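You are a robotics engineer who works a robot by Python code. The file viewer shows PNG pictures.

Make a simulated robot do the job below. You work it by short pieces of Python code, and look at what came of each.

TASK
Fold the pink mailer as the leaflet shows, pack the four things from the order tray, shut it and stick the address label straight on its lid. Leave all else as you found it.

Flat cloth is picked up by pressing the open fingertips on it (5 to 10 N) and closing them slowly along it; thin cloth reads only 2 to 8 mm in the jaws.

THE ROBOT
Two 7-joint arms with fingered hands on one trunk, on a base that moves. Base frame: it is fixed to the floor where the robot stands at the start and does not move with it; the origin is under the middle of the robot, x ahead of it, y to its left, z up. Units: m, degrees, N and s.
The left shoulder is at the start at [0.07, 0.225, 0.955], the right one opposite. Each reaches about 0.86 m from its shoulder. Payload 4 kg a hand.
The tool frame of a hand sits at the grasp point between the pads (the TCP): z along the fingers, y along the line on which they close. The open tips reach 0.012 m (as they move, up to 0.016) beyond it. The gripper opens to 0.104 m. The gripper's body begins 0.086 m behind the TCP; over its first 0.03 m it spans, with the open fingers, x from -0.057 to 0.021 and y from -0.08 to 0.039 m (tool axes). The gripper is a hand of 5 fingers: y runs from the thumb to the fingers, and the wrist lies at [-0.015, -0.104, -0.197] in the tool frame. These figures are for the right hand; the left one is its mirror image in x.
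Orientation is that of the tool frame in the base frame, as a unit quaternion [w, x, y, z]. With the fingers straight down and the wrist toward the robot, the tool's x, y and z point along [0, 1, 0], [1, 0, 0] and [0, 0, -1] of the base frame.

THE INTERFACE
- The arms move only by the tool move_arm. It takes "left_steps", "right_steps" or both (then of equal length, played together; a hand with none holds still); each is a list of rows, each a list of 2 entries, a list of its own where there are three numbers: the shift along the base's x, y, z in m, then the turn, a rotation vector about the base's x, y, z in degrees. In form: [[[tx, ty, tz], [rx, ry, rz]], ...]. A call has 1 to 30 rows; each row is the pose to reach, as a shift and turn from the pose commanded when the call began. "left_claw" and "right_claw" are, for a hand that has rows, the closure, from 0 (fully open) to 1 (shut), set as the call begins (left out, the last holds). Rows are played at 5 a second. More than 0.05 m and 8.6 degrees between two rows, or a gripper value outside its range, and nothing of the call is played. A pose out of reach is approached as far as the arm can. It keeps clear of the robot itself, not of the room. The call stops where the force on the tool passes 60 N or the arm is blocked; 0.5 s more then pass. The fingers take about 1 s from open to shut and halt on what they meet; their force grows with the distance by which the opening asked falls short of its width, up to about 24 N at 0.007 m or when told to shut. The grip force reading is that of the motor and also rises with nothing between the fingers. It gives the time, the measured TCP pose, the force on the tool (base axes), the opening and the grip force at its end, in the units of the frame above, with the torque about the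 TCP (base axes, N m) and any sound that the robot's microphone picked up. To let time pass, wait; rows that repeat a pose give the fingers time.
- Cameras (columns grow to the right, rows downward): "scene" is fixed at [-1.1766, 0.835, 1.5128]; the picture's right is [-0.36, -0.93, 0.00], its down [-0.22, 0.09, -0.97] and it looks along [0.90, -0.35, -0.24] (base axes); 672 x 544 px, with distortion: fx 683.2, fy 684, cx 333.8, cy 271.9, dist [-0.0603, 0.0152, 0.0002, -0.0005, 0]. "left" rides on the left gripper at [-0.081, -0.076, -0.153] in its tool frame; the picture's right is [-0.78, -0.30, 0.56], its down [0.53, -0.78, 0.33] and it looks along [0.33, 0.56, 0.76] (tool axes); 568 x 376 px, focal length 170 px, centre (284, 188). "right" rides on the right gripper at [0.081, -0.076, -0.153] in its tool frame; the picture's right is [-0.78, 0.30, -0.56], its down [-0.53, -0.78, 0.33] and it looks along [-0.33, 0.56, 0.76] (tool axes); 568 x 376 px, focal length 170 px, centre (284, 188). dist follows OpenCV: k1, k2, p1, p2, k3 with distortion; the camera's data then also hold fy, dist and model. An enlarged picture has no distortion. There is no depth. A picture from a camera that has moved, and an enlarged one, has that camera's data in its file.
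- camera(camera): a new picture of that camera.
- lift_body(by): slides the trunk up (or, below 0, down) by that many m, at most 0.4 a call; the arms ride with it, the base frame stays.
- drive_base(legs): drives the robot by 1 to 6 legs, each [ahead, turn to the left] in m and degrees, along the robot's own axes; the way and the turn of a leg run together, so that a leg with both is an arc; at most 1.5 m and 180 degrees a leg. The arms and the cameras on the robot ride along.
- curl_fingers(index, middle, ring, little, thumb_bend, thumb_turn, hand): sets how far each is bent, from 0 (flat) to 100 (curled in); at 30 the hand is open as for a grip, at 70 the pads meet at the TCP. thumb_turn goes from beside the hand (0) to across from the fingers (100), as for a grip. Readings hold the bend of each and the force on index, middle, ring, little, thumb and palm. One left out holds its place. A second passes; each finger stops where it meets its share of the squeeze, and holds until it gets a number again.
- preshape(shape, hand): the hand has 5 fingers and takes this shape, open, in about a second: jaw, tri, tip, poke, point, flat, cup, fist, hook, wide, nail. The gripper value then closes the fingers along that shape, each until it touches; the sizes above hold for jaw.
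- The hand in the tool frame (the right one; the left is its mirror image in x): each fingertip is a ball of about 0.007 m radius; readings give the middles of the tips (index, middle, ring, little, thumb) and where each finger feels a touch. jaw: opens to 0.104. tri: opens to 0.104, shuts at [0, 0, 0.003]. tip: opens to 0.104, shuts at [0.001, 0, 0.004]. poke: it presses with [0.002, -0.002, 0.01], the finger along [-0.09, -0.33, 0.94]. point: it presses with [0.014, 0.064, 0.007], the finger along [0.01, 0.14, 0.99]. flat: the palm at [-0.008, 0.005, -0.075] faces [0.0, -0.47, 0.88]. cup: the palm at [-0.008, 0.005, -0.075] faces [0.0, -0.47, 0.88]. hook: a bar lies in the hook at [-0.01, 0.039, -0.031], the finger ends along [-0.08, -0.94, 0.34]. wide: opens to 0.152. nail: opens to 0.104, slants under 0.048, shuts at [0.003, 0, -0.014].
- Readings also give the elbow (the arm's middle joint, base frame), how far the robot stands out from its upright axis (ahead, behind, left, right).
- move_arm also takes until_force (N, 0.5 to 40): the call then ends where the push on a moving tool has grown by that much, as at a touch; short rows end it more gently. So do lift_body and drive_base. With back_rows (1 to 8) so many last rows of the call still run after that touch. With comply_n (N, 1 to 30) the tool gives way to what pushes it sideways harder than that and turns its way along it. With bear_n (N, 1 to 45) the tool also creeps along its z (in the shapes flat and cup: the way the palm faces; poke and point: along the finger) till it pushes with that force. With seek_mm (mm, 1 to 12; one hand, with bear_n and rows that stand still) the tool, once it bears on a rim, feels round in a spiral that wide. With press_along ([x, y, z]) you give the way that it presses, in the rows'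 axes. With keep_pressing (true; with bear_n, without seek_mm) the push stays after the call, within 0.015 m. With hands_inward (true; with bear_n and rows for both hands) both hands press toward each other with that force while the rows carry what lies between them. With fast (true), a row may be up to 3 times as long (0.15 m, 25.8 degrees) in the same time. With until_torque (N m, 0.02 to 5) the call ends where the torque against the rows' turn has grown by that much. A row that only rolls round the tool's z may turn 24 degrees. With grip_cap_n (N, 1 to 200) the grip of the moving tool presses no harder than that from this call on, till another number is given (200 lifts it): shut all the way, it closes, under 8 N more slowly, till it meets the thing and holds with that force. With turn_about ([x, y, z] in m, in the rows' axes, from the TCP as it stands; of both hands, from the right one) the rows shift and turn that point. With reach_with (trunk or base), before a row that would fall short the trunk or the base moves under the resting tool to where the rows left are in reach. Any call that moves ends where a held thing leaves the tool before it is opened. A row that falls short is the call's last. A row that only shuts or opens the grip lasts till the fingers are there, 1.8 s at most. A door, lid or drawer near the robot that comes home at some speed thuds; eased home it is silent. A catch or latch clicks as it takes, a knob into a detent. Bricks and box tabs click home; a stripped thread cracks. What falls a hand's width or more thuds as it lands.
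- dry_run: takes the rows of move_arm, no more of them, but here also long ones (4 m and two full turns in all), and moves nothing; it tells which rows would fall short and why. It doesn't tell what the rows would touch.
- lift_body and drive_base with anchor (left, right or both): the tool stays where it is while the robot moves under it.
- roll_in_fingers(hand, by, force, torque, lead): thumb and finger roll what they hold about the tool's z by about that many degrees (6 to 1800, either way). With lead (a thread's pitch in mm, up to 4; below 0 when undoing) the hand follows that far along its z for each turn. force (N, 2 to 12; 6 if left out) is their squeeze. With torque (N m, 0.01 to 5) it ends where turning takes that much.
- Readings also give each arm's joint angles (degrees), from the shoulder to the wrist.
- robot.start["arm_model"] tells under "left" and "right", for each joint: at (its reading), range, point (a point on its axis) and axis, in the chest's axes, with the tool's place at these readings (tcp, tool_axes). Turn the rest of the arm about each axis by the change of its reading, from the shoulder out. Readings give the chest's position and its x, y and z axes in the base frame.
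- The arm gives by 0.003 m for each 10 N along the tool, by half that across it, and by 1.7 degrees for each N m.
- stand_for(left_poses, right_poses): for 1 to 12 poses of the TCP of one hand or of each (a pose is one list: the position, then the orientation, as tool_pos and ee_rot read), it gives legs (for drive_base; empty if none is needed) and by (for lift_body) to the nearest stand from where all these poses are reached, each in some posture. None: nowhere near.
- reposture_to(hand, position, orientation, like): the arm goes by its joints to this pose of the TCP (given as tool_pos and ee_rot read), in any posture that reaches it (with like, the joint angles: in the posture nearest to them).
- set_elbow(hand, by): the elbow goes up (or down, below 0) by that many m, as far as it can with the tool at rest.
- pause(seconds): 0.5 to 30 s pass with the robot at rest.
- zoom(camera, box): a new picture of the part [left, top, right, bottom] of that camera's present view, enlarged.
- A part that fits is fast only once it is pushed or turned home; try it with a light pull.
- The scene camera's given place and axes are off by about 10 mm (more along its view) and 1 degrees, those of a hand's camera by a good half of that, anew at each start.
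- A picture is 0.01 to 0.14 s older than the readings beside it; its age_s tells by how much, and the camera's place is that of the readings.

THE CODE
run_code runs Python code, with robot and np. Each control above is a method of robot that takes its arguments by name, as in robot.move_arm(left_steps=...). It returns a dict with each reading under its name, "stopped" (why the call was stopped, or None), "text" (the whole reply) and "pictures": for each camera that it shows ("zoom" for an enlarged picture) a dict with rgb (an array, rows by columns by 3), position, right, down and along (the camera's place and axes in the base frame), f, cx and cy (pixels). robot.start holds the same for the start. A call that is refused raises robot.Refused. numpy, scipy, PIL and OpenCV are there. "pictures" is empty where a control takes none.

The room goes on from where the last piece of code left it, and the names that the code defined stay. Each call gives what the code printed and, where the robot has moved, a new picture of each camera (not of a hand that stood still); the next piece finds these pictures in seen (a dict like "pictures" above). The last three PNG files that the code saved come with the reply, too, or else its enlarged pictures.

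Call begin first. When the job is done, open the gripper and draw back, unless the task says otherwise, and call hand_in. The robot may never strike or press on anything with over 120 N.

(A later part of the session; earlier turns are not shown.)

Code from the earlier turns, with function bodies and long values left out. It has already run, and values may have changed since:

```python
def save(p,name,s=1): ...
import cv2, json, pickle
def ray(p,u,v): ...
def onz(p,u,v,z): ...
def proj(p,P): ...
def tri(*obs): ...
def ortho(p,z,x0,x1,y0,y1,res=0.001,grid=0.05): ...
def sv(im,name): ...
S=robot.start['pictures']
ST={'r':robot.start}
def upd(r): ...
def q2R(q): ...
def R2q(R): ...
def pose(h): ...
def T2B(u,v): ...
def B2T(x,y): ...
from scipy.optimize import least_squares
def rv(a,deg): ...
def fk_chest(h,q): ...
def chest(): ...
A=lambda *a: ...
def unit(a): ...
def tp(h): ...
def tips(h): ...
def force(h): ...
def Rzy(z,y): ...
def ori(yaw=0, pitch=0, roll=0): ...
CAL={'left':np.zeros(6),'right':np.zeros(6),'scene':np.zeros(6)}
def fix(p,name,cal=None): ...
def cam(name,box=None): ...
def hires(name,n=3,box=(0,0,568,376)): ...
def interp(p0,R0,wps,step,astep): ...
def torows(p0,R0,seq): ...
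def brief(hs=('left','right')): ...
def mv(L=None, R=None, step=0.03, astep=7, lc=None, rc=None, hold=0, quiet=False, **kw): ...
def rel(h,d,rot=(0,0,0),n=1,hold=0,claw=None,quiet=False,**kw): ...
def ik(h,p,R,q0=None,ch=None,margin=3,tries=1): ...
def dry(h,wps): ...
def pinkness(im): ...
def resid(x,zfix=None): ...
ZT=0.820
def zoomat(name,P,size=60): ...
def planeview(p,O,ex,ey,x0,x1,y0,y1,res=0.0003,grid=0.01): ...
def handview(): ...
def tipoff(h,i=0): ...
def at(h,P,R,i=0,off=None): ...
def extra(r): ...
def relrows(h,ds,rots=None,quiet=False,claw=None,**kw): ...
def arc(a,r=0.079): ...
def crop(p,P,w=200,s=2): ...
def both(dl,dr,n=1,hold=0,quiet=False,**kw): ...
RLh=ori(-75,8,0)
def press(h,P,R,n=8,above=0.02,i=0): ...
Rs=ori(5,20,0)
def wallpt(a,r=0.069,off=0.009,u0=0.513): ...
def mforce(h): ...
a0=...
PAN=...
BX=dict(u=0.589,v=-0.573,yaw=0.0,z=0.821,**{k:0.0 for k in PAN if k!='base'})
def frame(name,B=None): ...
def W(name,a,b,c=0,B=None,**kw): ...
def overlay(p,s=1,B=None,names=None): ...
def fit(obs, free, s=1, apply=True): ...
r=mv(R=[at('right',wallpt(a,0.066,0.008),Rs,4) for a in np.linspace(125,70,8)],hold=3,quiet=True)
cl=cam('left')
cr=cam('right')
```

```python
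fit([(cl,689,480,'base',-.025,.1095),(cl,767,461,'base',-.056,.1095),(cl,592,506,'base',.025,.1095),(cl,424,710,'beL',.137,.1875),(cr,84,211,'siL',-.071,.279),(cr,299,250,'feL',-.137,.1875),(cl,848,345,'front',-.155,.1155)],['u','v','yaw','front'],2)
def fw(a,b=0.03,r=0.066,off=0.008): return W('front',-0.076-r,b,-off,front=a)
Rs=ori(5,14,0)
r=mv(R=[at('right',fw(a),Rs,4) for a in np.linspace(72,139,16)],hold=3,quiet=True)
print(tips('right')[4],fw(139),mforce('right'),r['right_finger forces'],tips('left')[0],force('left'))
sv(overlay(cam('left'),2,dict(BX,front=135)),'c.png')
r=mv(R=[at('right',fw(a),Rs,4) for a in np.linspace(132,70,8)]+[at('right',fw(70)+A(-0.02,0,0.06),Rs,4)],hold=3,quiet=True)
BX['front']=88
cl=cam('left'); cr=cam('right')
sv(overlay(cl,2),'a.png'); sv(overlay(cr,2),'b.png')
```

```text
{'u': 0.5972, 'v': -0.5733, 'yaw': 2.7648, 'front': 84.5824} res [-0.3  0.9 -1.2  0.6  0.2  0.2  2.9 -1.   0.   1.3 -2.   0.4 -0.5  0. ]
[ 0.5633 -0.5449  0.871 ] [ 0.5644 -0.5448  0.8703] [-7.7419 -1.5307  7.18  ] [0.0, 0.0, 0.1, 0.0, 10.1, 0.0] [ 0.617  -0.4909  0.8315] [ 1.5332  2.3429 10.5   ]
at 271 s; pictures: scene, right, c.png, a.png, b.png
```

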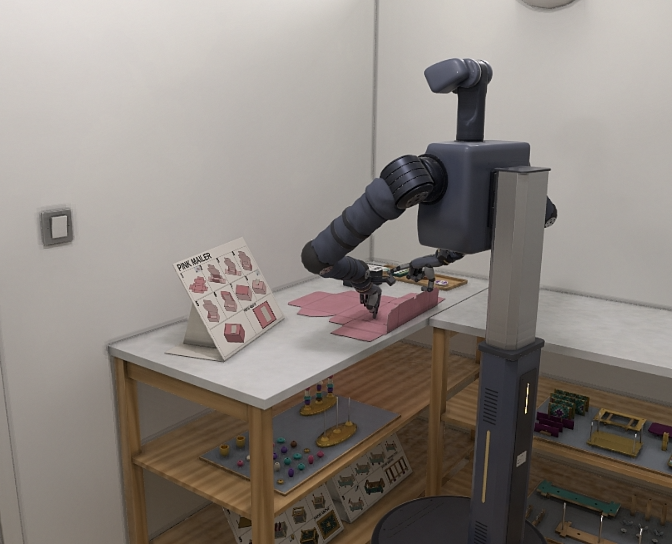

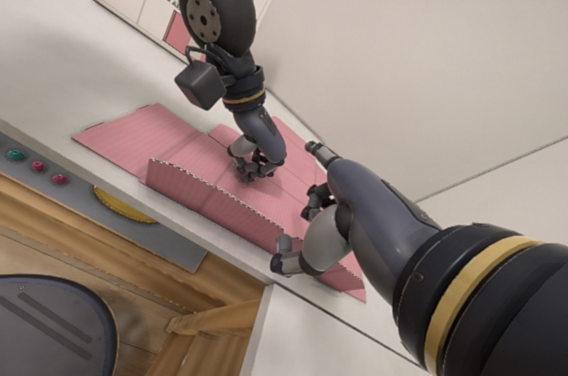

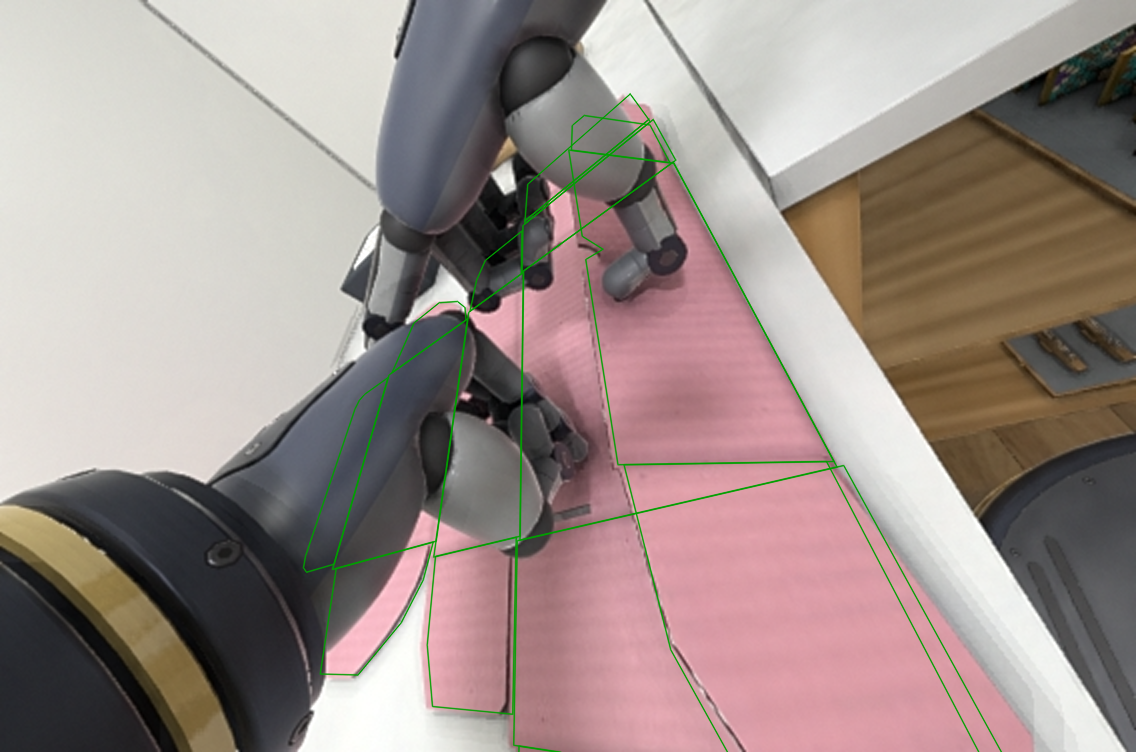

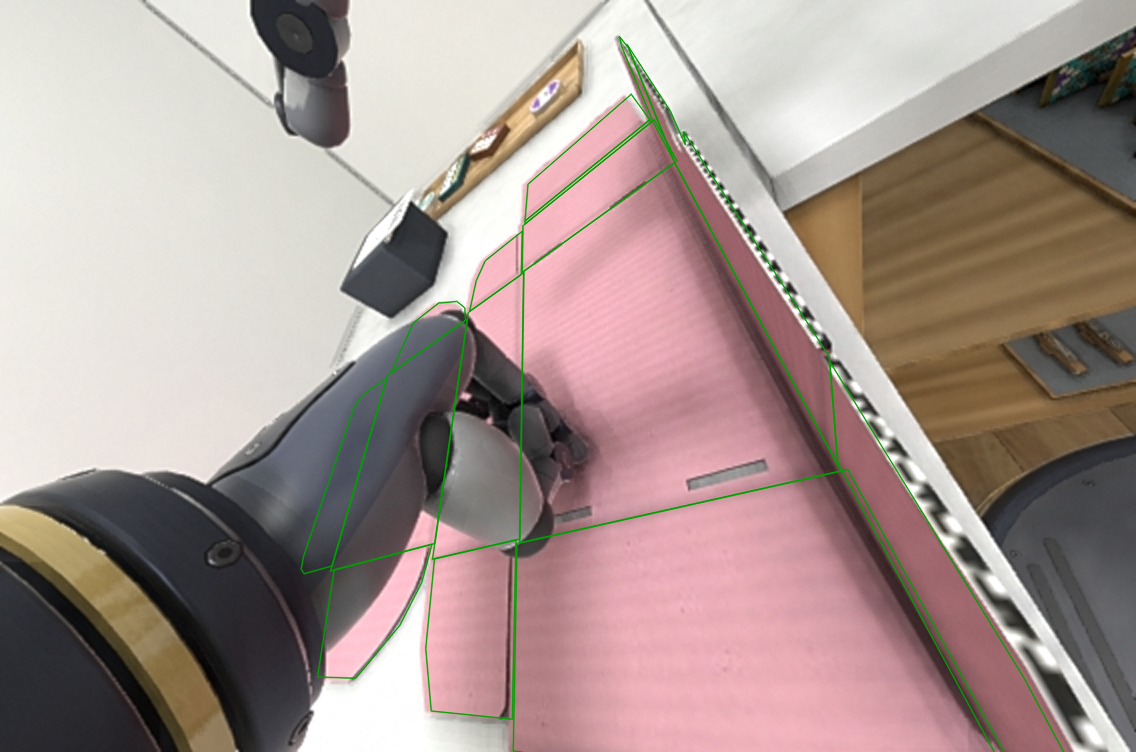

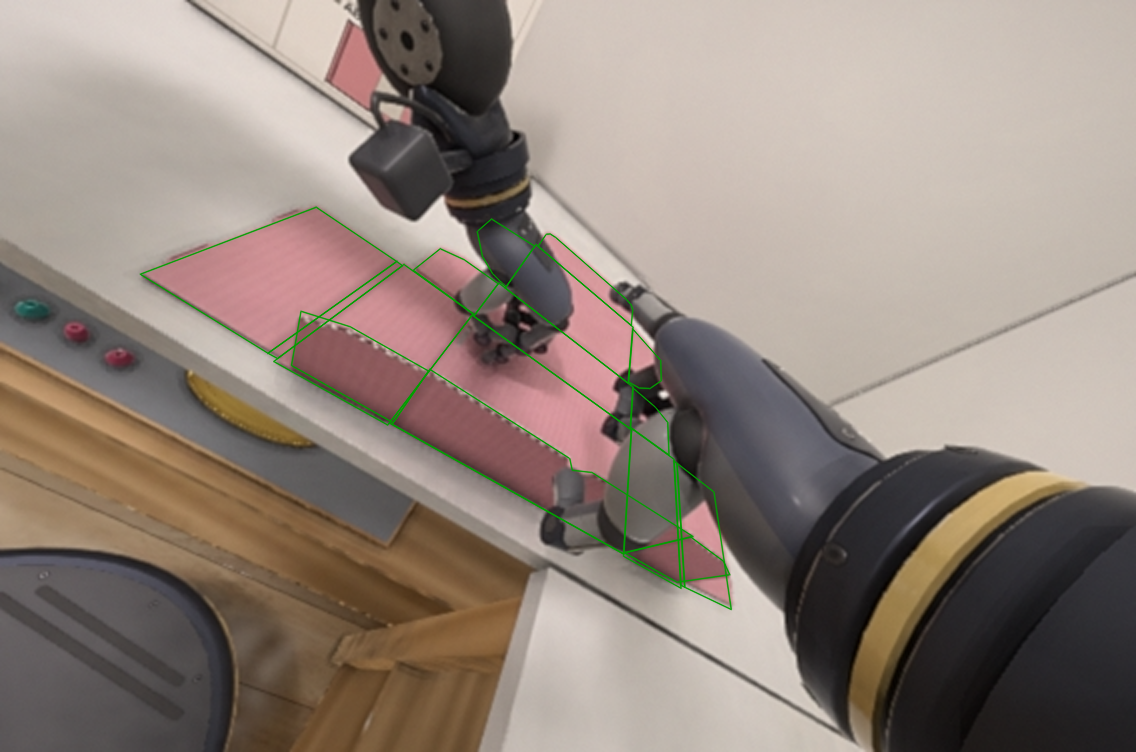

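```python
KN=np.array([[0.008,0.03,-0.08],[-0.011,0.033,-0.078],[-0.028,0.03,-0.08],[-0.044,0.022,-0.085]])
def chain(K,T,Ls,out,ratio):
    d=T-K; D=np.linalg.norm(d); e1=d/D; e2=unit(out-e1*(out@e1))
    best=None
    for th in np.radians(np.arange(0,121,2)):
        an=np.array([0,-th,-th*(1+ratio)]); pts=np.cumsum(np.stack([np.cos(an)*Ls,np.sin(an)*Ls],1),0)
        e=abs(np.linalg.norm(pts[-1])-D)
        if best is None or e<best[0]: best=(e,pts)
    pts=best[1]; ph=-np.arctan2(pts[-1,1],pts[-1,0]); c,s=np.cos(ph),np.sin(ph)
    return [K]+[K+e1*(c*x-s*y)+e2*(s*x+c*y) for x,y in pts[:2]]+[T]
def handsph(h,ft=None):
    ft=np.array(ST['r'][h+'_fingertips'] if ft is None else ft,float); m=A(1 if h=='right' else -1,1,1); ft=ft*m
    S=[];N=[]
    def seg(a,b,r0,r1,nm,n=5):
        for t in np.linspace(0,1,n): S.append(np.r_[np.array(a)*(1-t)+np.array(b)*t,r0*(1-t)+r1*t]); N.append(nm)
    for i,nm in enumerate(['index','middle','ring','little']):
        d=ft[i]-KN[i]; out=np.cross(d,[1,0,0]); J=chain(KN[i],ft[i],A(.046,.025,.018)*(0.9 if i==3 else 1),out,0.8)
        seg(J[0],J[1],.009,.008,nm); seg(J[1],J[2],.008,.0075,nm,4); seg(J[2],J[3],.0075,.007,nm+'_tip',4)
    K=A(0.004,-0.028,-0.1); d=ft[4]-K; J=chain(K,ft[4],A(.05,.032,.021),-np.cross(d,[1,0,0]),2.0)
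    seg(J[0],J[1],.017,.013,'thumb'); seg(J[1],J[2],.009,.0085,'thumb',4); seg(J[2],J[3],.008,.0075,'thumb_tip',4)
    for x in (-0.044,-0.025,-0.008,0.008): seg((x,-0.04,-0.118),(x,0.025,-0.085),.014,.012,'palm')
    seg((-.015,-.045,-.125),(-.015,-.065,-.148),.028,.04,'wrist',3); seg((-.015,-.065,-.148),(-.015,-.104,-.197),.04,.046,'wrist',4)
    seg((.081,-.08,-.162),(.03,-.10,-.20),.027,.012,'cam',4)
    S=np.array(S); S[:,:3]*=m
    return S,N
def polydist(P,poly):
    poly=np.array(poly); q=P[:,:2]; a=poly; b=np.roll(poly,-1,0); ab=b-a
    t=np.clip(((q[:,None]-a)*ab).sum(2)/(ab*ab).sum(1),0,1); d=np.linalg.norm(q[:,None]-(a+t[...,None]*ab),axis=2).min(1)
    cr_=((a[:,1]>q[:,None,1])!=(b[:,1]>q[:,None,1]))&(q[:,None,0]<ab[:,0]*(q[:,None,1]-a[:,1])/(ab[:,1]+1e-12)+a[:,0])
    d[cr_.sum(1)%2==1]=0
    return np.hypot(d,P[:,2])
def wsph(h,pr=None,ft=None):
    p,R=tp(h) if pr is None else pr; S,N=handsph(h,ft); return np.c_[p+S[:,:3]@R.T,S[:,3]],N
def clear(h,pr=None,B=None,ft=None,lim=0.012,other=None,show=True):
    S,N=wsph(h,pr,ft); N=np.array(N); out={}
    for k in PAN:
        R,t=frame(k,B); d=polydist((S[:,:3]-t)@R,PAN[k][3])-S[:,3]-0.001
        for nm in set(N[d<lim]): out[(k,str(nm))]=round(float(d[N==nm].min())*1000)
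    d=S[:,2]-S[:,3]-ZT; d[(S[:,0]<0.48)&(S[:,1]>-0.61)]=1
    for nm in set(N[d<lim*0.6]): out[('table',str(nm))]=round(float(d[N==nm].min())*1000)
    if other is not None:
        O=other[0]; d=np.linalg.norm(S[:,None,:3]-O[None,:,:3],axis=2)-S[:,None,3]-O[None,:,3]; i,j=np.unravel_index(d.argmin(),d.shape); out[('other',str(N[i]),other[1][j])]=round(float(d.min())*1000)
    if show: print(h[0],' '.join('%s:%d'%('/'.join(k),v) for k,v in sorted(out.items(),key=lambda x:x[1])))
    return out
BX['front']=88.5
clear('left'); clear('right')
# check model against picture
im=overlay(cr,2,names=['base']); S_,N_=wsph('left')
for s in S_:
    uv=proj(cr,s[:3])[0]*2; rr=2*cr['f']*s[3]/((s[:3]-cr['position'])@cr['along'])
    if abs(uv).max()<3000: cv2.circle(im,(int(uv[0]),int(uv[1])),int(rr),(255,255,0),1)
sv(im,'a.png')
def tilted(ang,B=None):
    B=dict(BX if B is None else B); R,t=frame('base',B); h=R@A(0.076,0,0)+t
    B['pit']=ang; B['back']=ang; R2,_=frame('base',B); c=h-R2@A(0.076,0,0); B['u'],B['v'],B['z']=c; return B
for yaw,roll in ((-75,0),(-90,0),(-90,-15),(-100,-15)):
    R_=rv([0,0,1],yaw)@rv([1,0,0],roll)@ori(0,8,0)
    pr=at('left',W('back',0.108,0.05,0.009),R_); print(yaw,roll,ik('left',*pr)); clear('left',pr,tilted(58),lim=0.03)
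```

```text
l base/index_tip:3 table/index_tip:5
r 
-75 0 (np.float64(5.0819327175331975e-05), array([ 58.1439,   3.2235, -98.7345,  52.9643,  85.2483, -19.706 ,
       -21.0873]), array([ 0.5657, -0.1484,  1.1551]), array([ 0.6892, -0.3944,  1.0111]))
l feL/cam:-13 front/cam:-10 back/index_tip:1 feL/wrist:3 table/index_tip:3 soL/cam:6 base/cam:7 front/wrist:12 back/index:16 table/index:18 back/thumb:23 back/thumb_tip:24 base/index_tip:25
-90 0 (np.float64(3.1120771069289324e-05), array([ 56.1683,  -0.8893, -90.554 ,  41.0019, 110.4917, -33.2163,
       -63.5522]), array([ 0.5562, -0.171 ,  1.1484]), array([ 0.7218, -0.3951,  1.0111]))
l feL/cam:-25 back/index_tip:1 table/index_tip:3 front/cam:4 back/index:16 table/index:18 soL/cam:22 back/thumb:23 back/thumb_tip:24 base/index_tip:25
-90 -15 (np.float64(0.007943950388836463), array([ 56.5495, -15.4526, -78.9294,   7.146 , 120.7108, -53.9332,
       -79.2236]), array([ 0.5316, -0.2497,  1.1628]), array([ 0.7579, -0.3913,  1.0039]))
l feL/cam:-8 back/index_tip:1 table/index_tip:3 front/cam:6 back/index:15 table/index:17 back/thumb:23 back/thumb_tip:24 base/index_tip:25 back/middle:27 back/middle_tip:27 back/ring:28 back/ring_tip:28 lid/ring_tip:30 lid/ring:30
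-100 -15 (np.float64(0.06952916492509958), array([ 56.8126, -13.7568, -79.5094,  11.2693, 118.4582, -57.6165,
       -82.872 ]), array([ 0.5255, -0.2733,  1.1777]), array([ 0.7502, -0.4272,  1.0282]))
l back/index_tip:1 table/index_tip:3 feL/cam:9 back/index:15 table/index:17 front/cam:19 back/thumb:23 back/thumb_tip:24 base/index_tip:25 back/middle:27 back/middle_tip:27 back/ring:28 back/ring_tip:28 lid/ring_tip:30 lid/ring:30
at 271 s; pictures: a.png
```

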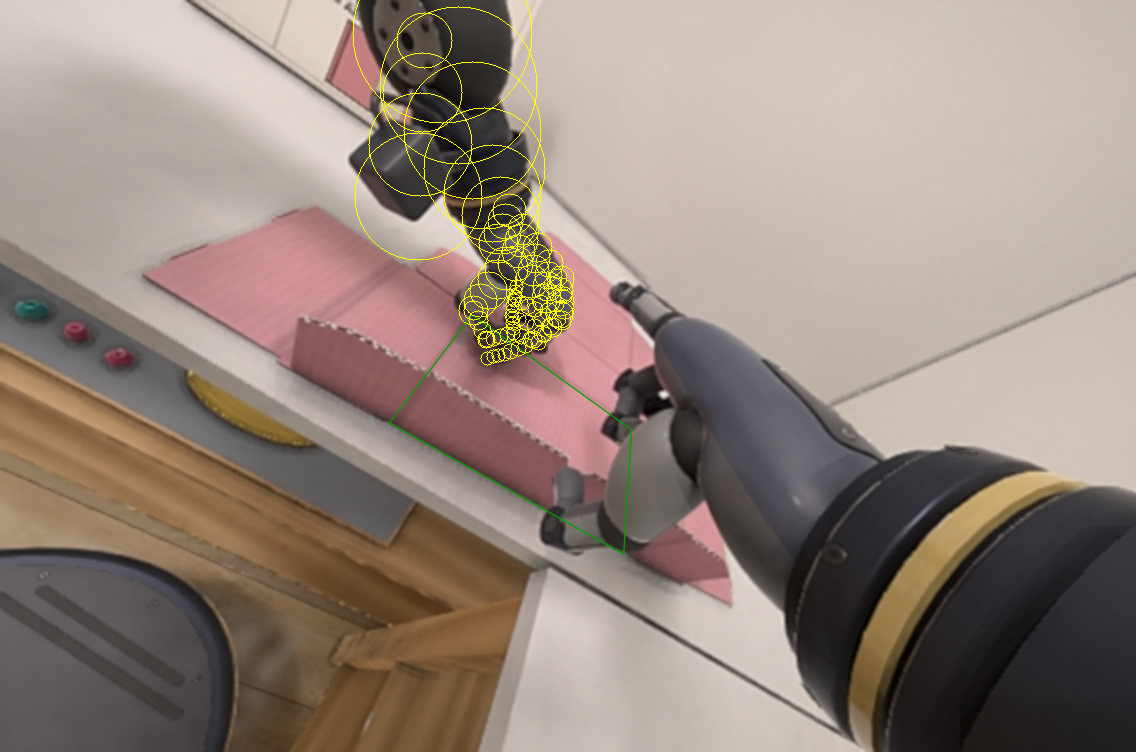

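```python
rel('left',[0,0,0.12],n=4,quiet=True)
mv(L=(A(0.64,-0.36,1.0),ori(-70,0,0)),quiet=True)
SH={}
def settle(h,maxs=4):
    for i in range(int(maxs/0.5)):
        a=np.array(ST['r'][h+'_fingertips']); upd(robot.pause(seconds=0.5))
        if np.abs(np.array(ST['r'][h+'_fingertips'])-a).max()<0.0015: break
def shape(h,s,claw=None,**curl):
    if s: upd(robot.preshape(shape=s,hand=h)); settle(h)
    if claw is not None: rel(h,[0,0,0],claw=claw,hold=3,quiet=True); settle(h)
    if curl: upd(robot.curl_fingers(hand=h,**curl)); settle(h)
    return np.array(ST['r'][h+'_fingertips'])*A(1 if h=='right' else -1,1,1)
def FT(name,h): return SH[name]*A(1 if h=='right' else -1,1,1)
SH['poke']=shape('left',None)
SH['scoop']=shape('right',None)
SH['point']=shape('left','point')
SH['bar']=shape('left',None,index=0,thumb_bend=100,thumb_turn=100)
SH['bar2']=shape('left',None,middle=0)
SH['cup']=shape('left','cup')
SH['flat']=shape('left','flat'); print(ST['r']['left_bend'])
for k in SH: print(k,SH[k].tolist())
save(zoomat('right',tp('left')[0]+A(0,0,0.05),200),'a.png',1.7)
save(zoomat('scene',tp('left')[0]+A(0,0,0.05),120),'b.png',1)
```

```text
[0.0, 0.0, 0.0, 0.0, 32.0, 0.0]
poke [[0.0021, 0.0009, 0.0027], [-0.0094, -0.0035, -0.0467], [-0.0251, -0.0072, -0.0545], [-0.0364, -0.009, -0.0616], [0.0067, -0.0031, -0.0413]]
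scoop [[0.0115, 0.0956, -0.0248], [-0.0093, -0.0034, -0.0467], [-0.0245, -0.007, -0.0549], [-0.0365, -0.0077, -0.0617], [0.0014, -0.0284, -0.0147]]
point [[0.0141, 0.0632, -0.0002], [-0.0102, -0.0068, -0.0568], [-0.025, -0.0097, -0.0618], [-0.0367, -0.0102, -0.0667], [0.0182, 0.0315, -0.0266]]
bar [[0.0122, 0.0993, -0.0269], [-0.0102, -0.0068, -0.0568], [-0.025, -0.0097, -0.0618], [-0.0367, -0.0102, -0.0667], [0.0122, 0.0367, -0.0341]]
bar2 [[0.0122, 0.0993, -0.0269], [-0.0109, 0.0973, -0.012], [-0.025, -0.0097, -0.0618], [-0.0367, -0.0102, -0.0667], [0.0122, 0.0367, -0.0341]]
cup [[0.0188, 0.0971, -0.0259], [-0.0094, 0.11, -0.0244], [-0.038, 0.1012, -0.0277], [-0.0647, 0.0771, -0.0386], [0.0539, 0.0406, -0.0356]]
flat [[0.0115, 0.0953, -0.0248], [-0.0112, 0.1059, -0.0197], [-0.0323, 0.0977, -0.0237], [-0.0549, 0.0749, -0.0359], [0.0408, 0.0572, -0.0467]]
at 290 s; pictures: scene, left, a.png, b.png
```

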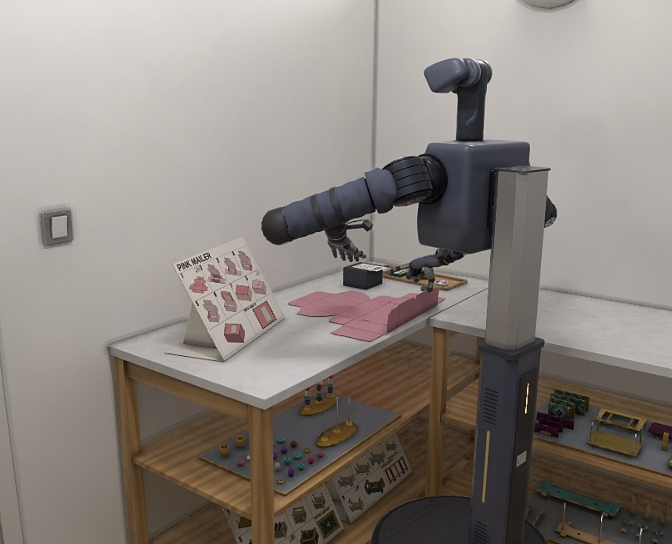

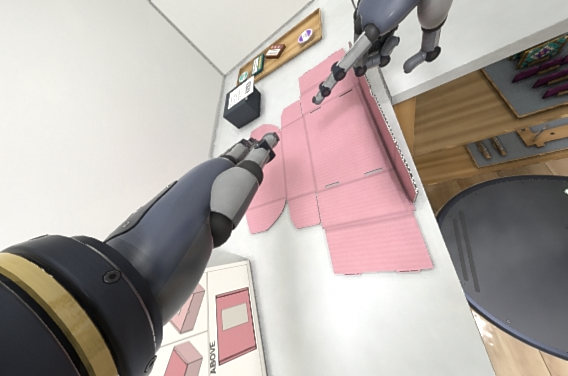

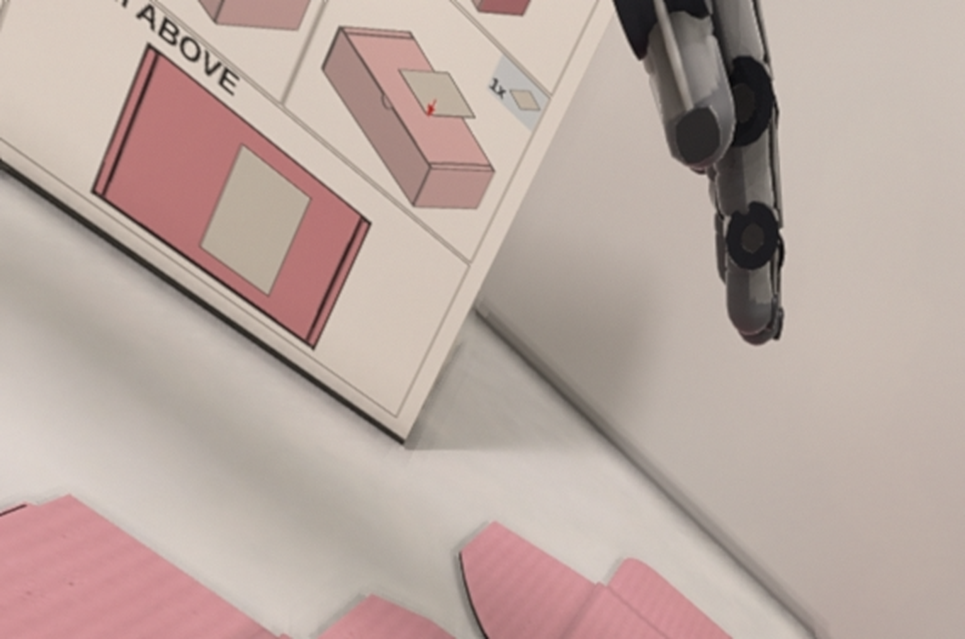

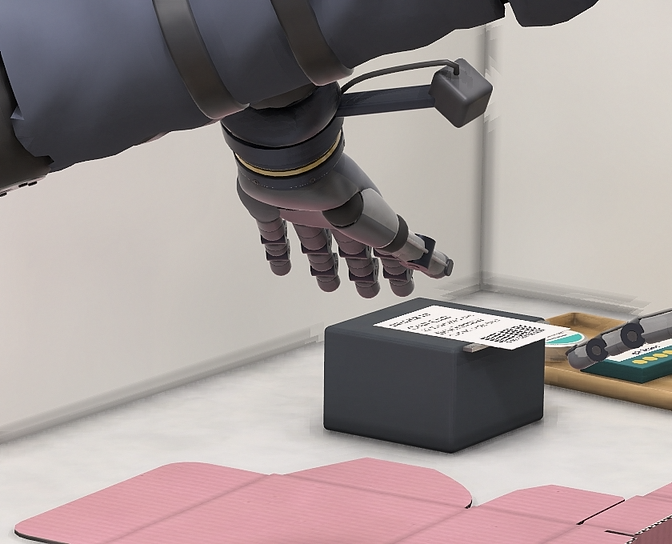

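```python
cs=cam('scene',[275,262,455,350]); print(cs['rgb'].shape)
sv(overlay(cs,2),'a.png')
print(tri((fix(S['left'],'left'),139,46),(fix(S['scene'],'scene'),241,237)))
print(tri((fix(S['left'],'left'),39,226),(fix(S['scene'],'scene'),174,264)))
print(onz(fix(S['left'],'left'),260,109,ZT))
```

```text
(544, 672, 3)
(array([ 0.9991, -0.272 ,  1.0871]), [0.000640916035386903, 0.000640916035386803])
(array([0.8806, 0.1218, 1.0868]), [0.0003068413868010987, 0.0003068413868011479])
[ 0.8778 -0.3235  0.82  ]
at 290 s; pictures: a.png
```

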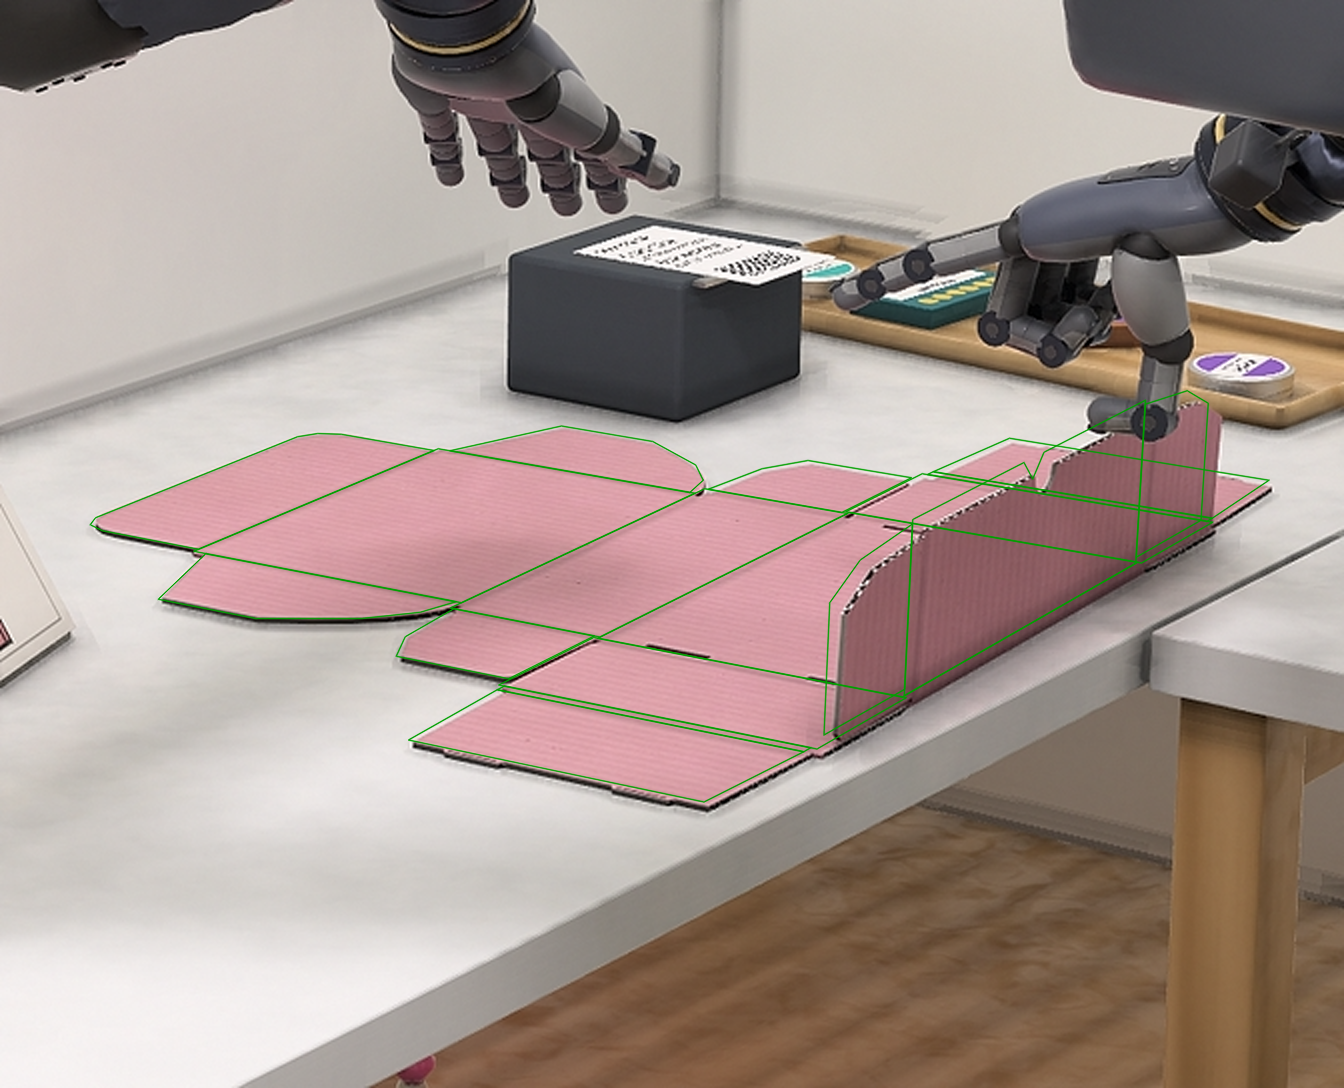

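```python
CAL['scene'][3]+=0.0009; CAL['scene'][4]-=0.0009
LEAF=np.array([[0.768,0.06,0.82],[0.865,-0.322,0.82],[0.999,-0.272,1.087],[0.881,0.122,1.087]])
def leafclear(P,r):
    e1=unit(LEAF[1]-LEAF[0]); n=unit(np.cross(e1,LEAF[3]-LEAF[0])); e2=np.cross(n,e1); R=np.stack([e1,e2,n],1)
    return (polydist((P-LEAF[0])@R,((LEAF-LEAF[0])@R)[:,:2])-r).min()
def armcheck(h,pr,ft=None,q0=None):
    e,q,el,wr=ik(h,*pr,q0=q0); S_,_=wsph(h,pr,ft); fa=np.linspace(el,wr,8)
    print(h[0],'ik %.4f'%e,np.round(q).astype(int),'elbow',np.round(el,2),'wrist',np.round(wr,2),'leaf %.3f %.3f'%(leafclear(S_[:,:3],S_[:,3]),leafclear(fa,0.055)),'forearm z %.3f'%(fa[:,2].min()-0.05-ZT))
    return q
mv(R=(A(0.50,-0.61,0.96),ori(BX['yaw'],5,0)),quiet=True)
SH['tri5']=shape('right','tri',claw=0.5); print(SH['tri5'])
Rg=ori(BX['yaw'],5,0); Pg=W('front',-0.076-0.052,-0.03)
clear('right',(Pg,Rg),other=wsph('left')); armcheck('right',(Pg,Rg)); armcheck('right',(Pg+A(0,0,0.14),Rg))
mv(R=[(Pg+A(0,0,0.07),Rg),(Pg,Rg)],step=0.015,hold=1)
r=rel('right',[0,0,0],claw=1.0,hold=8,grip_cap_n=12); print(r['right_fingertips'],r.get('right_touch'))
```

```text
[[ 0.0093  0.0331  0.0035]
 [-0.0091  0.0333  0.0044]
 [-0.0245 -0.007  -0.0549]
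 [-0.0361 -0.0079 -0.0616]
 [ 0.0003 -0.0333  0.0027]]
r front/ring:2 front/ring_tip:3 front/little:10 front/little_tip:11 other/palm/index_tip:187
r ik 0.0000 [ 15  65 -65 123  -2 -47  71] elbow [ 0.21 -0.84  1.19] wrist [ 0.4  -0.63  1.06] leaf 0.407 0.550 forearm z 0.190
r ik 0.0046 [ 28  77 -59 141  22 -57  64] elbow [ 0.21 -0.86  1.26] wrist [ 0.41 -0.63  1.2 ] leaf 0.450 0.607 forearm z 0.329
R p [ 0.523  -0.6053  0.8724] z [ 0.09  0.01 -1.  ] y [0.99 0.04 0.09] F [-0.2 -0.6  0.3] ff [0.1, 0.0, 0.0, 0.0, 0.1, 0.1] w 0.0517 q [ 15  65 -65 122  -3 -46  72]
R p [ 0.5229 -0.6053  0.8726] z [ 0.09  0.01 -1.  ] y [0.99 0.04 0.09] F [ 0.3  0.1 -0.2] ff [9.7, 3.3, 0.0, 0.0, 12.8, 0.0] w 0.0 q [ 15  65 -65 122  -3 -46  72]
[[0.0093, 0.004, 0.0043], [-0.0094, 0.0056, 0.0027], [-0.0257, -0.0047, -0.0656], [-0.0368, -0.0062, -0.0714], [-0.0004, -0.0093, 0.0029]] [[0.0091, -0.0004, 0.0044], [-0.009, -0.0009, 0.0031], None, None, [-0.0001, -0.0043, 0.0031]]
at 303 s; pictures: scene, right
```

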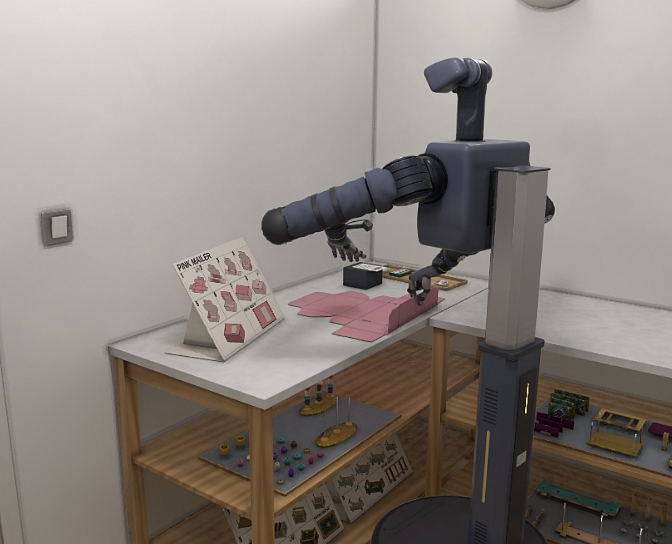

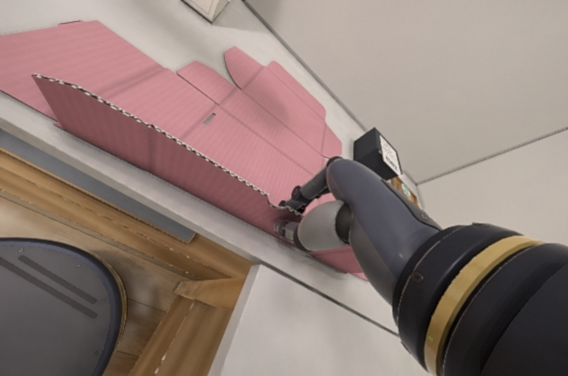

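```python
p,R=tp('right')
mv(R=[(p+A(0,0,0.02),R),(p+A(0.0,0,0.13),ori(0,3,0))],step=0.012,hold=2)
Bl=dict(BX); Bl.update(yaw=0,pit=17,z=0.821+0.13-0.076*np.sin(np.radians(17)),u=0.522+0.073,front=100)
cs=cam('scene',[275,240,455,350]); sv(overlay(cs,2,Bl),'a.png')
RF=ori(-85,18,0)
for P in (A(0.79,-0.37,0.835),A(0.79,-0.53,0.835)):
    pr=at('left',P,RF,1); armcheck('left',pr); clear('left',pr,Bl)
```

```text
R p [ 0.5214 -0.6046  1.0033] z [ 0.05  0.   -1.  ] y [1.   0.   0.05] F [0.4 0.  0. ] ff [8.7, 4.6, 0.0, 0.0, 13.1, 0.0] w 0.0 q [ 26  74 -58 141  21 -62  66]
l ik 0.0001 [  43   21  -65   35  128  -52 -106] elbow [ 0.53 -0.03  1.11] wrist [ 0.77 -0.12  0.94] leaf 0.034 0.031 forearm z 0.069
l 
l ik 0.0048 [  50   -5  -61    7  125  -48 -110] elbow [ 0.54 -0.19  1.13] wrist [ 0.77 -0.28  0.94] leaf 0.074 0.074 forearm z 0.072
l duL/palm:-12 siL/cam:-12 duL/ring:-10 lid/little:-7 duL/middle:-7 lid/little_tip:-6 lid/ring:-4 duL/index:-2 duL/little:-1 lid/middle:2 lid/index:2 lid/ring_tip:8 duL/thumb:8 duL/little_tip:9 beL/palm:11
at 306 s; pictures: scene, right, a.png
```

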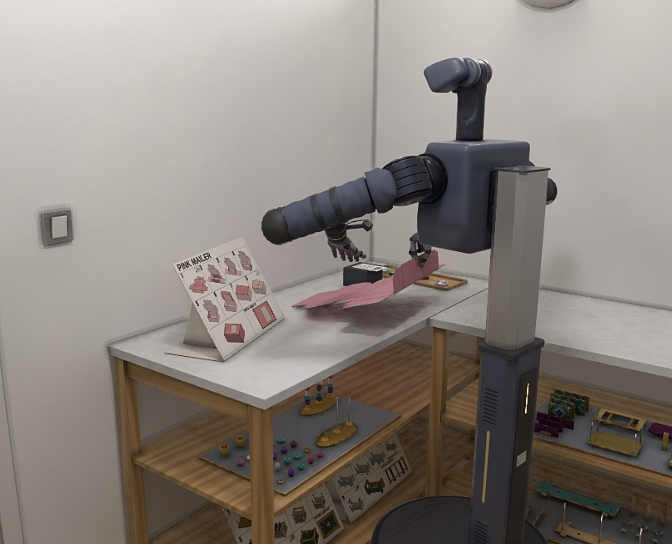

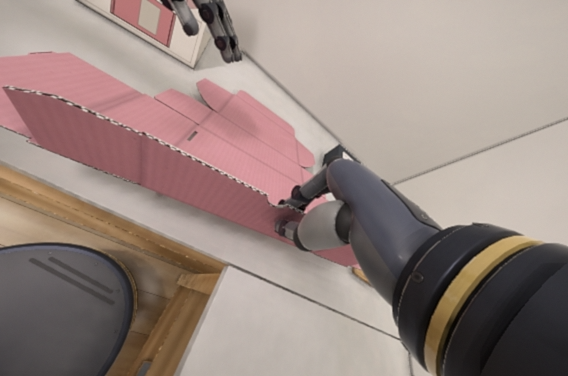

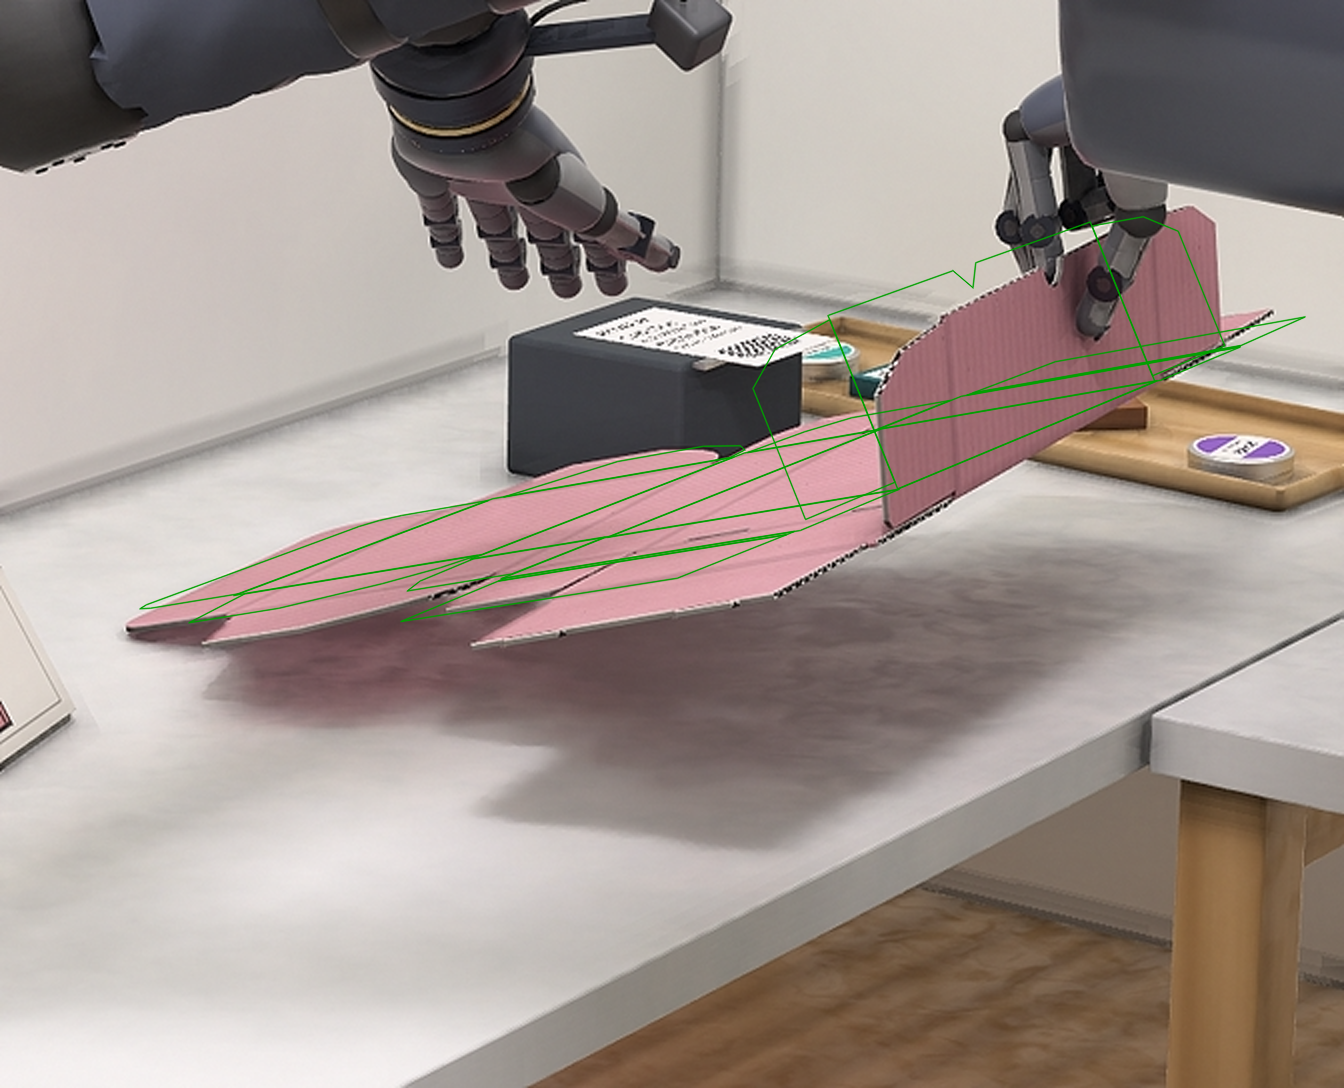

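```python
BX0=dict(BX); BX.update(Bl); BX['front']=73; BX['rol']=0
fit([(cs,775,595,'siL',-.071,.279),(cs,473,646,'siL',.071,.279),(cs,205,644,'duL',.274,.176),(cs,880,395,'feL',-.137,.1875),(cs,1215,222,'feR',-.137,-.1875),(cs,1272,312,'siR',-.071,-.279),(cs,447,609,'beL',.137,.1875),(cs,887,527,'feL',-.079,.1875)],['u','z','yaw','pit','rol','front','back'],2)
print(W('duL',.22,.176),W('duL',.274,.176),W('siL',.071,.279))
RF=ori(-86,18,0)
wp=[at('left',A(0.79,-0.39,0.97),RF,1),at('left',A(0.79,-0.38,0.90),RF,1),at('left',A(0.79,-0.38,0.834),RF,1),at('left',A(0.79,-0.48,0.834),RF,1)]
for pr in wp: armcheck('left',pr); clear('left',pr)
dry('left',wp)
```

```text
{'u': 0.5841, 'z': 0.9273, 'yaw': 6.185, 'pit': 16.7171, 'rol': -0.0959, 'front': 75.5799, 'back': 0.696} res [ 0.4 -0.2  0.6 -0.6 -0.5 -0.1  0.5 -1.2 -0.4 -0.1  0.5 -0.1  0.6  0.6
 -1.8  1.8]
[ 0.7751 -0.3756  0.8654] [ 0.8267 -0.37    0.8505] [ 0.6215 -0.2886  0.9064]
l ik 0.0000 [ 52  37 -73  68 121 -44 -77] elbow [0.54 0.04 1.17] wrist [ 0.78 -0.14  1.07] leaf 0.095 0.089 forearm z 0.204
l 
l ik 0.0000 [ 47  30 -70  54 125 -47 -91] elbow [0.53 0.01 1.14] wrist [ 0.78 -0.13  1.  ] leaf 0.063 0.057 forearm z 0.134
l 
l ik 0.0000 [  44   19  -65   31  128  -53 -107] elbow [ 0.53 -0.05  1.11] wrist [ 0.78 -0.13  0.94] leaf 0.035 0.029 forearm z 0.068
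l table/middle_tip:7 duL/ring_tip:9 duL/ring:11
l ik 0.0001 [  48    3  -63   15  125  -51 -108] elbow [ 0.54 -0.14  1.12] wrist [ 0.78 -0.23  0.94] leaf 0.057 0.052 forearm z 0.068
l duL/palm:-11 duL/ring:-9 duL/middle:-9 duL/index:-9 duL/little:-6 duL/little_tip:-6 lid/little_tip:-5 lid/little:-4 lid/ring:-2 lid/ring_tip:4 lid/index:4 duL/thumb:6 lid/middle:7 table/middle_tip:7 duL/ring_tip:9
every row is in reach
left fingertips at the last pose, as now bent (base frame): [[0.898, 0.024, 0.837], [0.923, 0.029, 0.835], [0.935, 0.048, 0.836], [0.938, 0.083, 0.841], [0.849, 0.041, 0.846]]
at 306 s; pictures: scene
```

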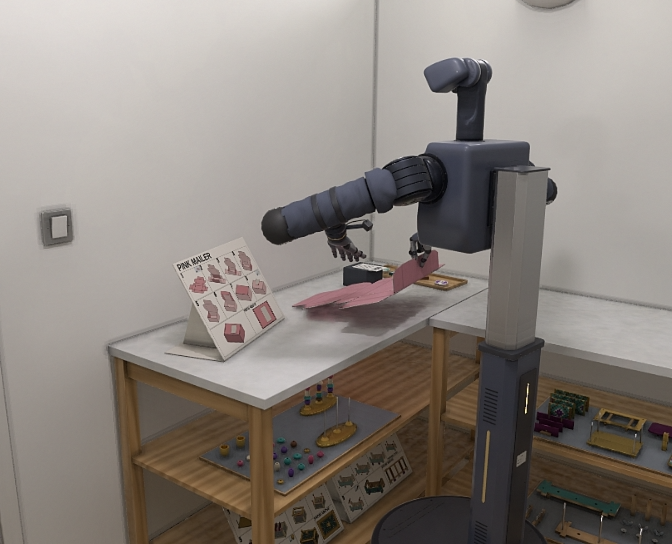

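```python
p,R=tp('right')
mv(R=[(p+A(-0.01,0.0,0),ori(-9,3,0))],astep=2,hold=2)
cs=cam('scene',[275,240,455,350]); BX['yaw']-=8; BX['u']-=0.005; BX['v']-=0.01; sv(overlay(cs,2),'a.png')
```

```text
R p [ 0.5118 -0.6064  1.0021] z [ 0.05 -0.01 -1.  ] y [ 0.99 -0.16  0.05] F [-0.1  0.8  0.2] ff [7.2, 6.4, 0.0, 0.1, 13.4, 0.1] w 0.0 q [ 24  71 -57 143  16 -72  74]
at 307 s; pictures: scene, right, a.png
```

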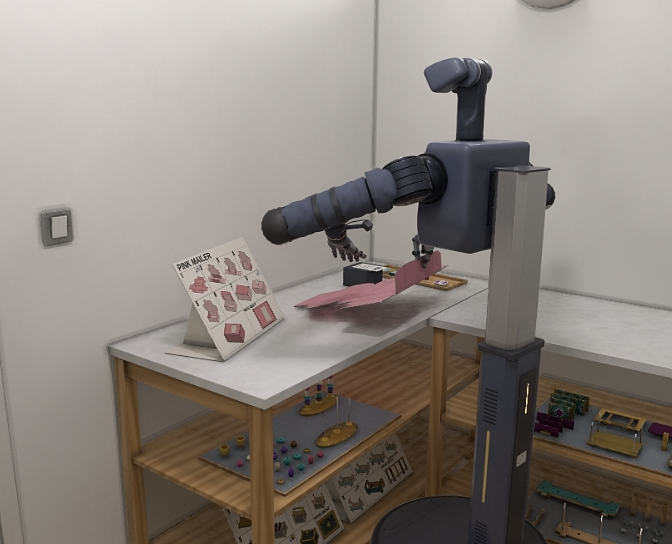

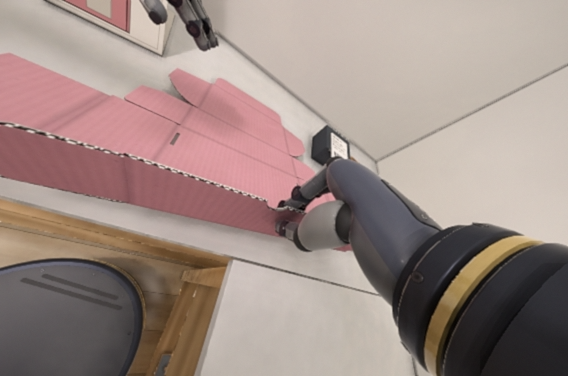

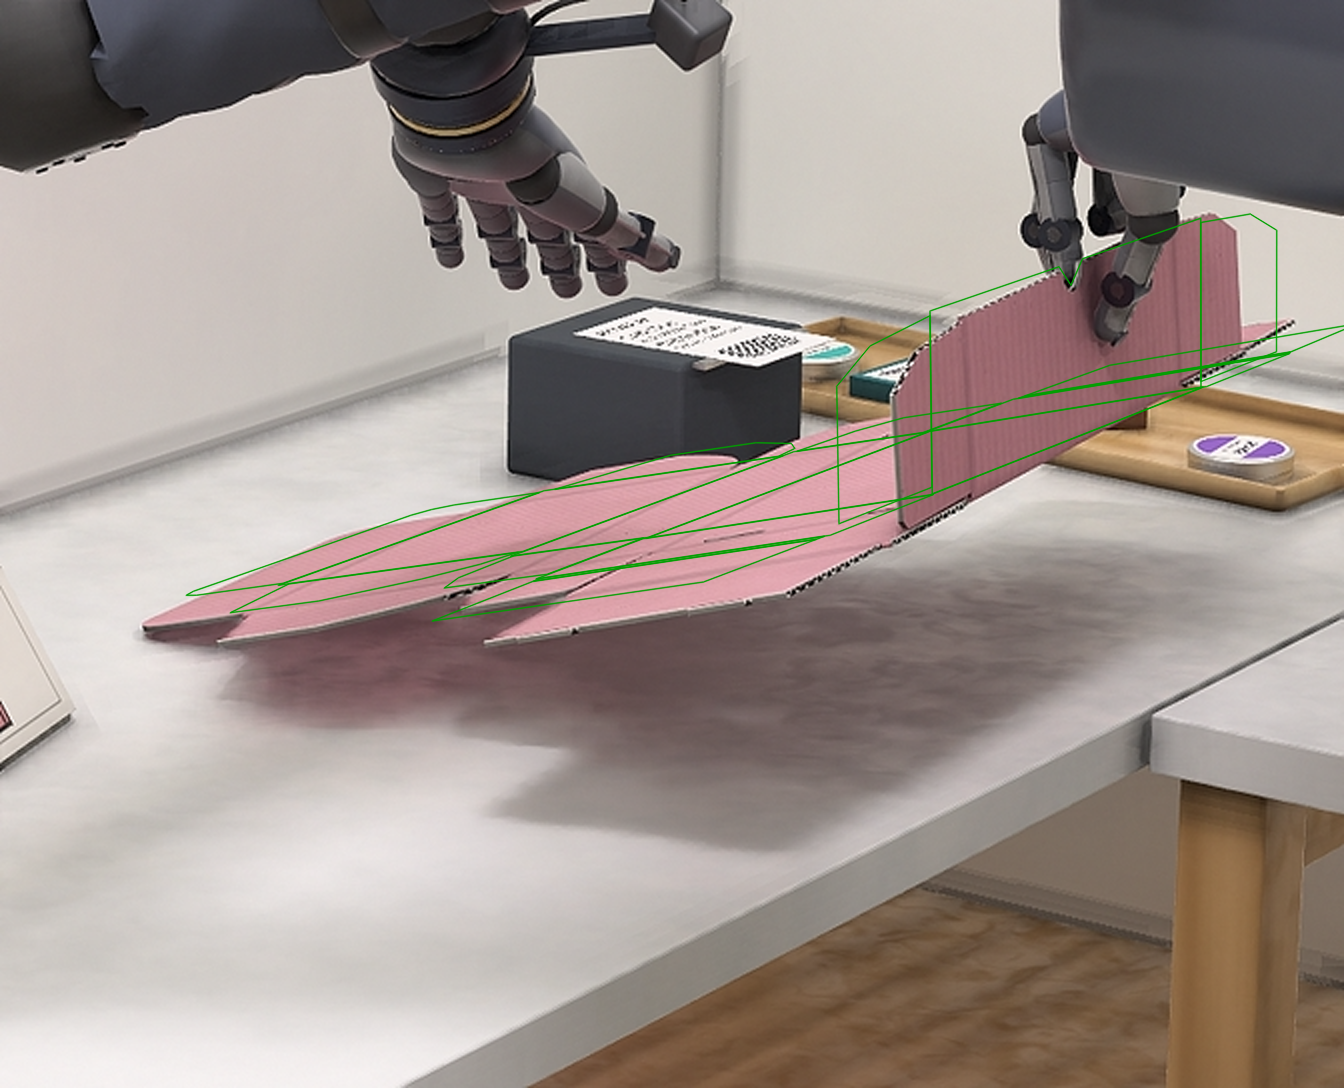

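```python
p,R=tp('right')
mv(R=[(p+A(-0.025,0.01,-0.003),ori(2,0,0))],astep=3,step=0.01,hold=2)
BX['yaw']=4.5; BX['u']=0.5841-0.035; BX['v']=-0.565; BX['z']-=0.003
cs=cam('scene',[275,240,455,350]); sv(overlay(cs,2),'a.png')
print(W('duL',.22,.176),W('duL',.274,.176),W('siL',.071,.279))
RF=ori(-86,18,0)
wp=[at('left',A(0.755,-0.36,0.97),RF,1),at('left',A(0.755,-0.355,0.90),RF,1),at('left',A(0.755,-0.355,0.834),RF,1),at('left',A(0.755,-0.47,0.834),RF,1)]
for pr in wp: armcheck('left',pr); clear('left',pr)
```

```text
>> right hand out of reach, approached as far as the arm can: row 2 (row 2: joint 4 at its end (1 is at the shoulder); short by 0.007 m and 2.0 degrees)
R p [ 0.5062 -0.6026  1.0007] z [ 0.03 -0.   -1.  ] y [ 0.99 -0.1   0.03] F [-0.4 -0.1 -0.5] ff [8.8, 4.9, 0.1, 0.1, 13.6, 0.0] w 0.0 q [ 24  73 -58 144  17 -69  72]
[ 0.7458 -0.373   0.8624] [ 0.7975 -0.3689  0.8475] [ 0.5949 -0.2815  0.9034]
l ik 0.0000 [ 50  45 -74  79 122 -41 -77] elbow [0.52 0.08 1.18] wrist [ 0.74 -0.11  1.07] leaf 0.119 0.113 forearm z 0.204
l 
l ik 0.0000 [ 44  38 -72  66 126 -42 -90] elbow [0.51 0.06 1.14] wrist [ 0.74 -0.1   1.  ] leaf 0.088 0.082 forearm z 0.134
l 
l ik 0.0000 [  39   29  -67   48  128  -47 -103] elbow [0.51 0.01 1.11] wrist [ 0.74 -0.1   0.94] leaf 0.060 0.054 forearm z 0.068
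l table/middle_tip:7
l ik 0.0001 [ 42  16 -69  42 122 -41 -96] elbow [ 0.52 -0.07  1.1 ] wrist [ 0.74 -0.22  0.94] leaf 0.086 0.080 forearm z 0.068
l duL/middle:-9 duL/index:-9 duL/ring:-8 duL/little_tip:-8 duL/palm:-5 duL/little:-4 lid/ring:0 lid/ring_tip:2 lid/little_tip:2 duL/ring_tip:3 lid/little:6 lid/index:6 table/middle_tip:7 lid/middle:8 lid/index_tip:10 lid/middle_tip:11 duL/index_tip:11 duL/middle_tip:12
at 308 s; pictures: scene, right, a.png
```

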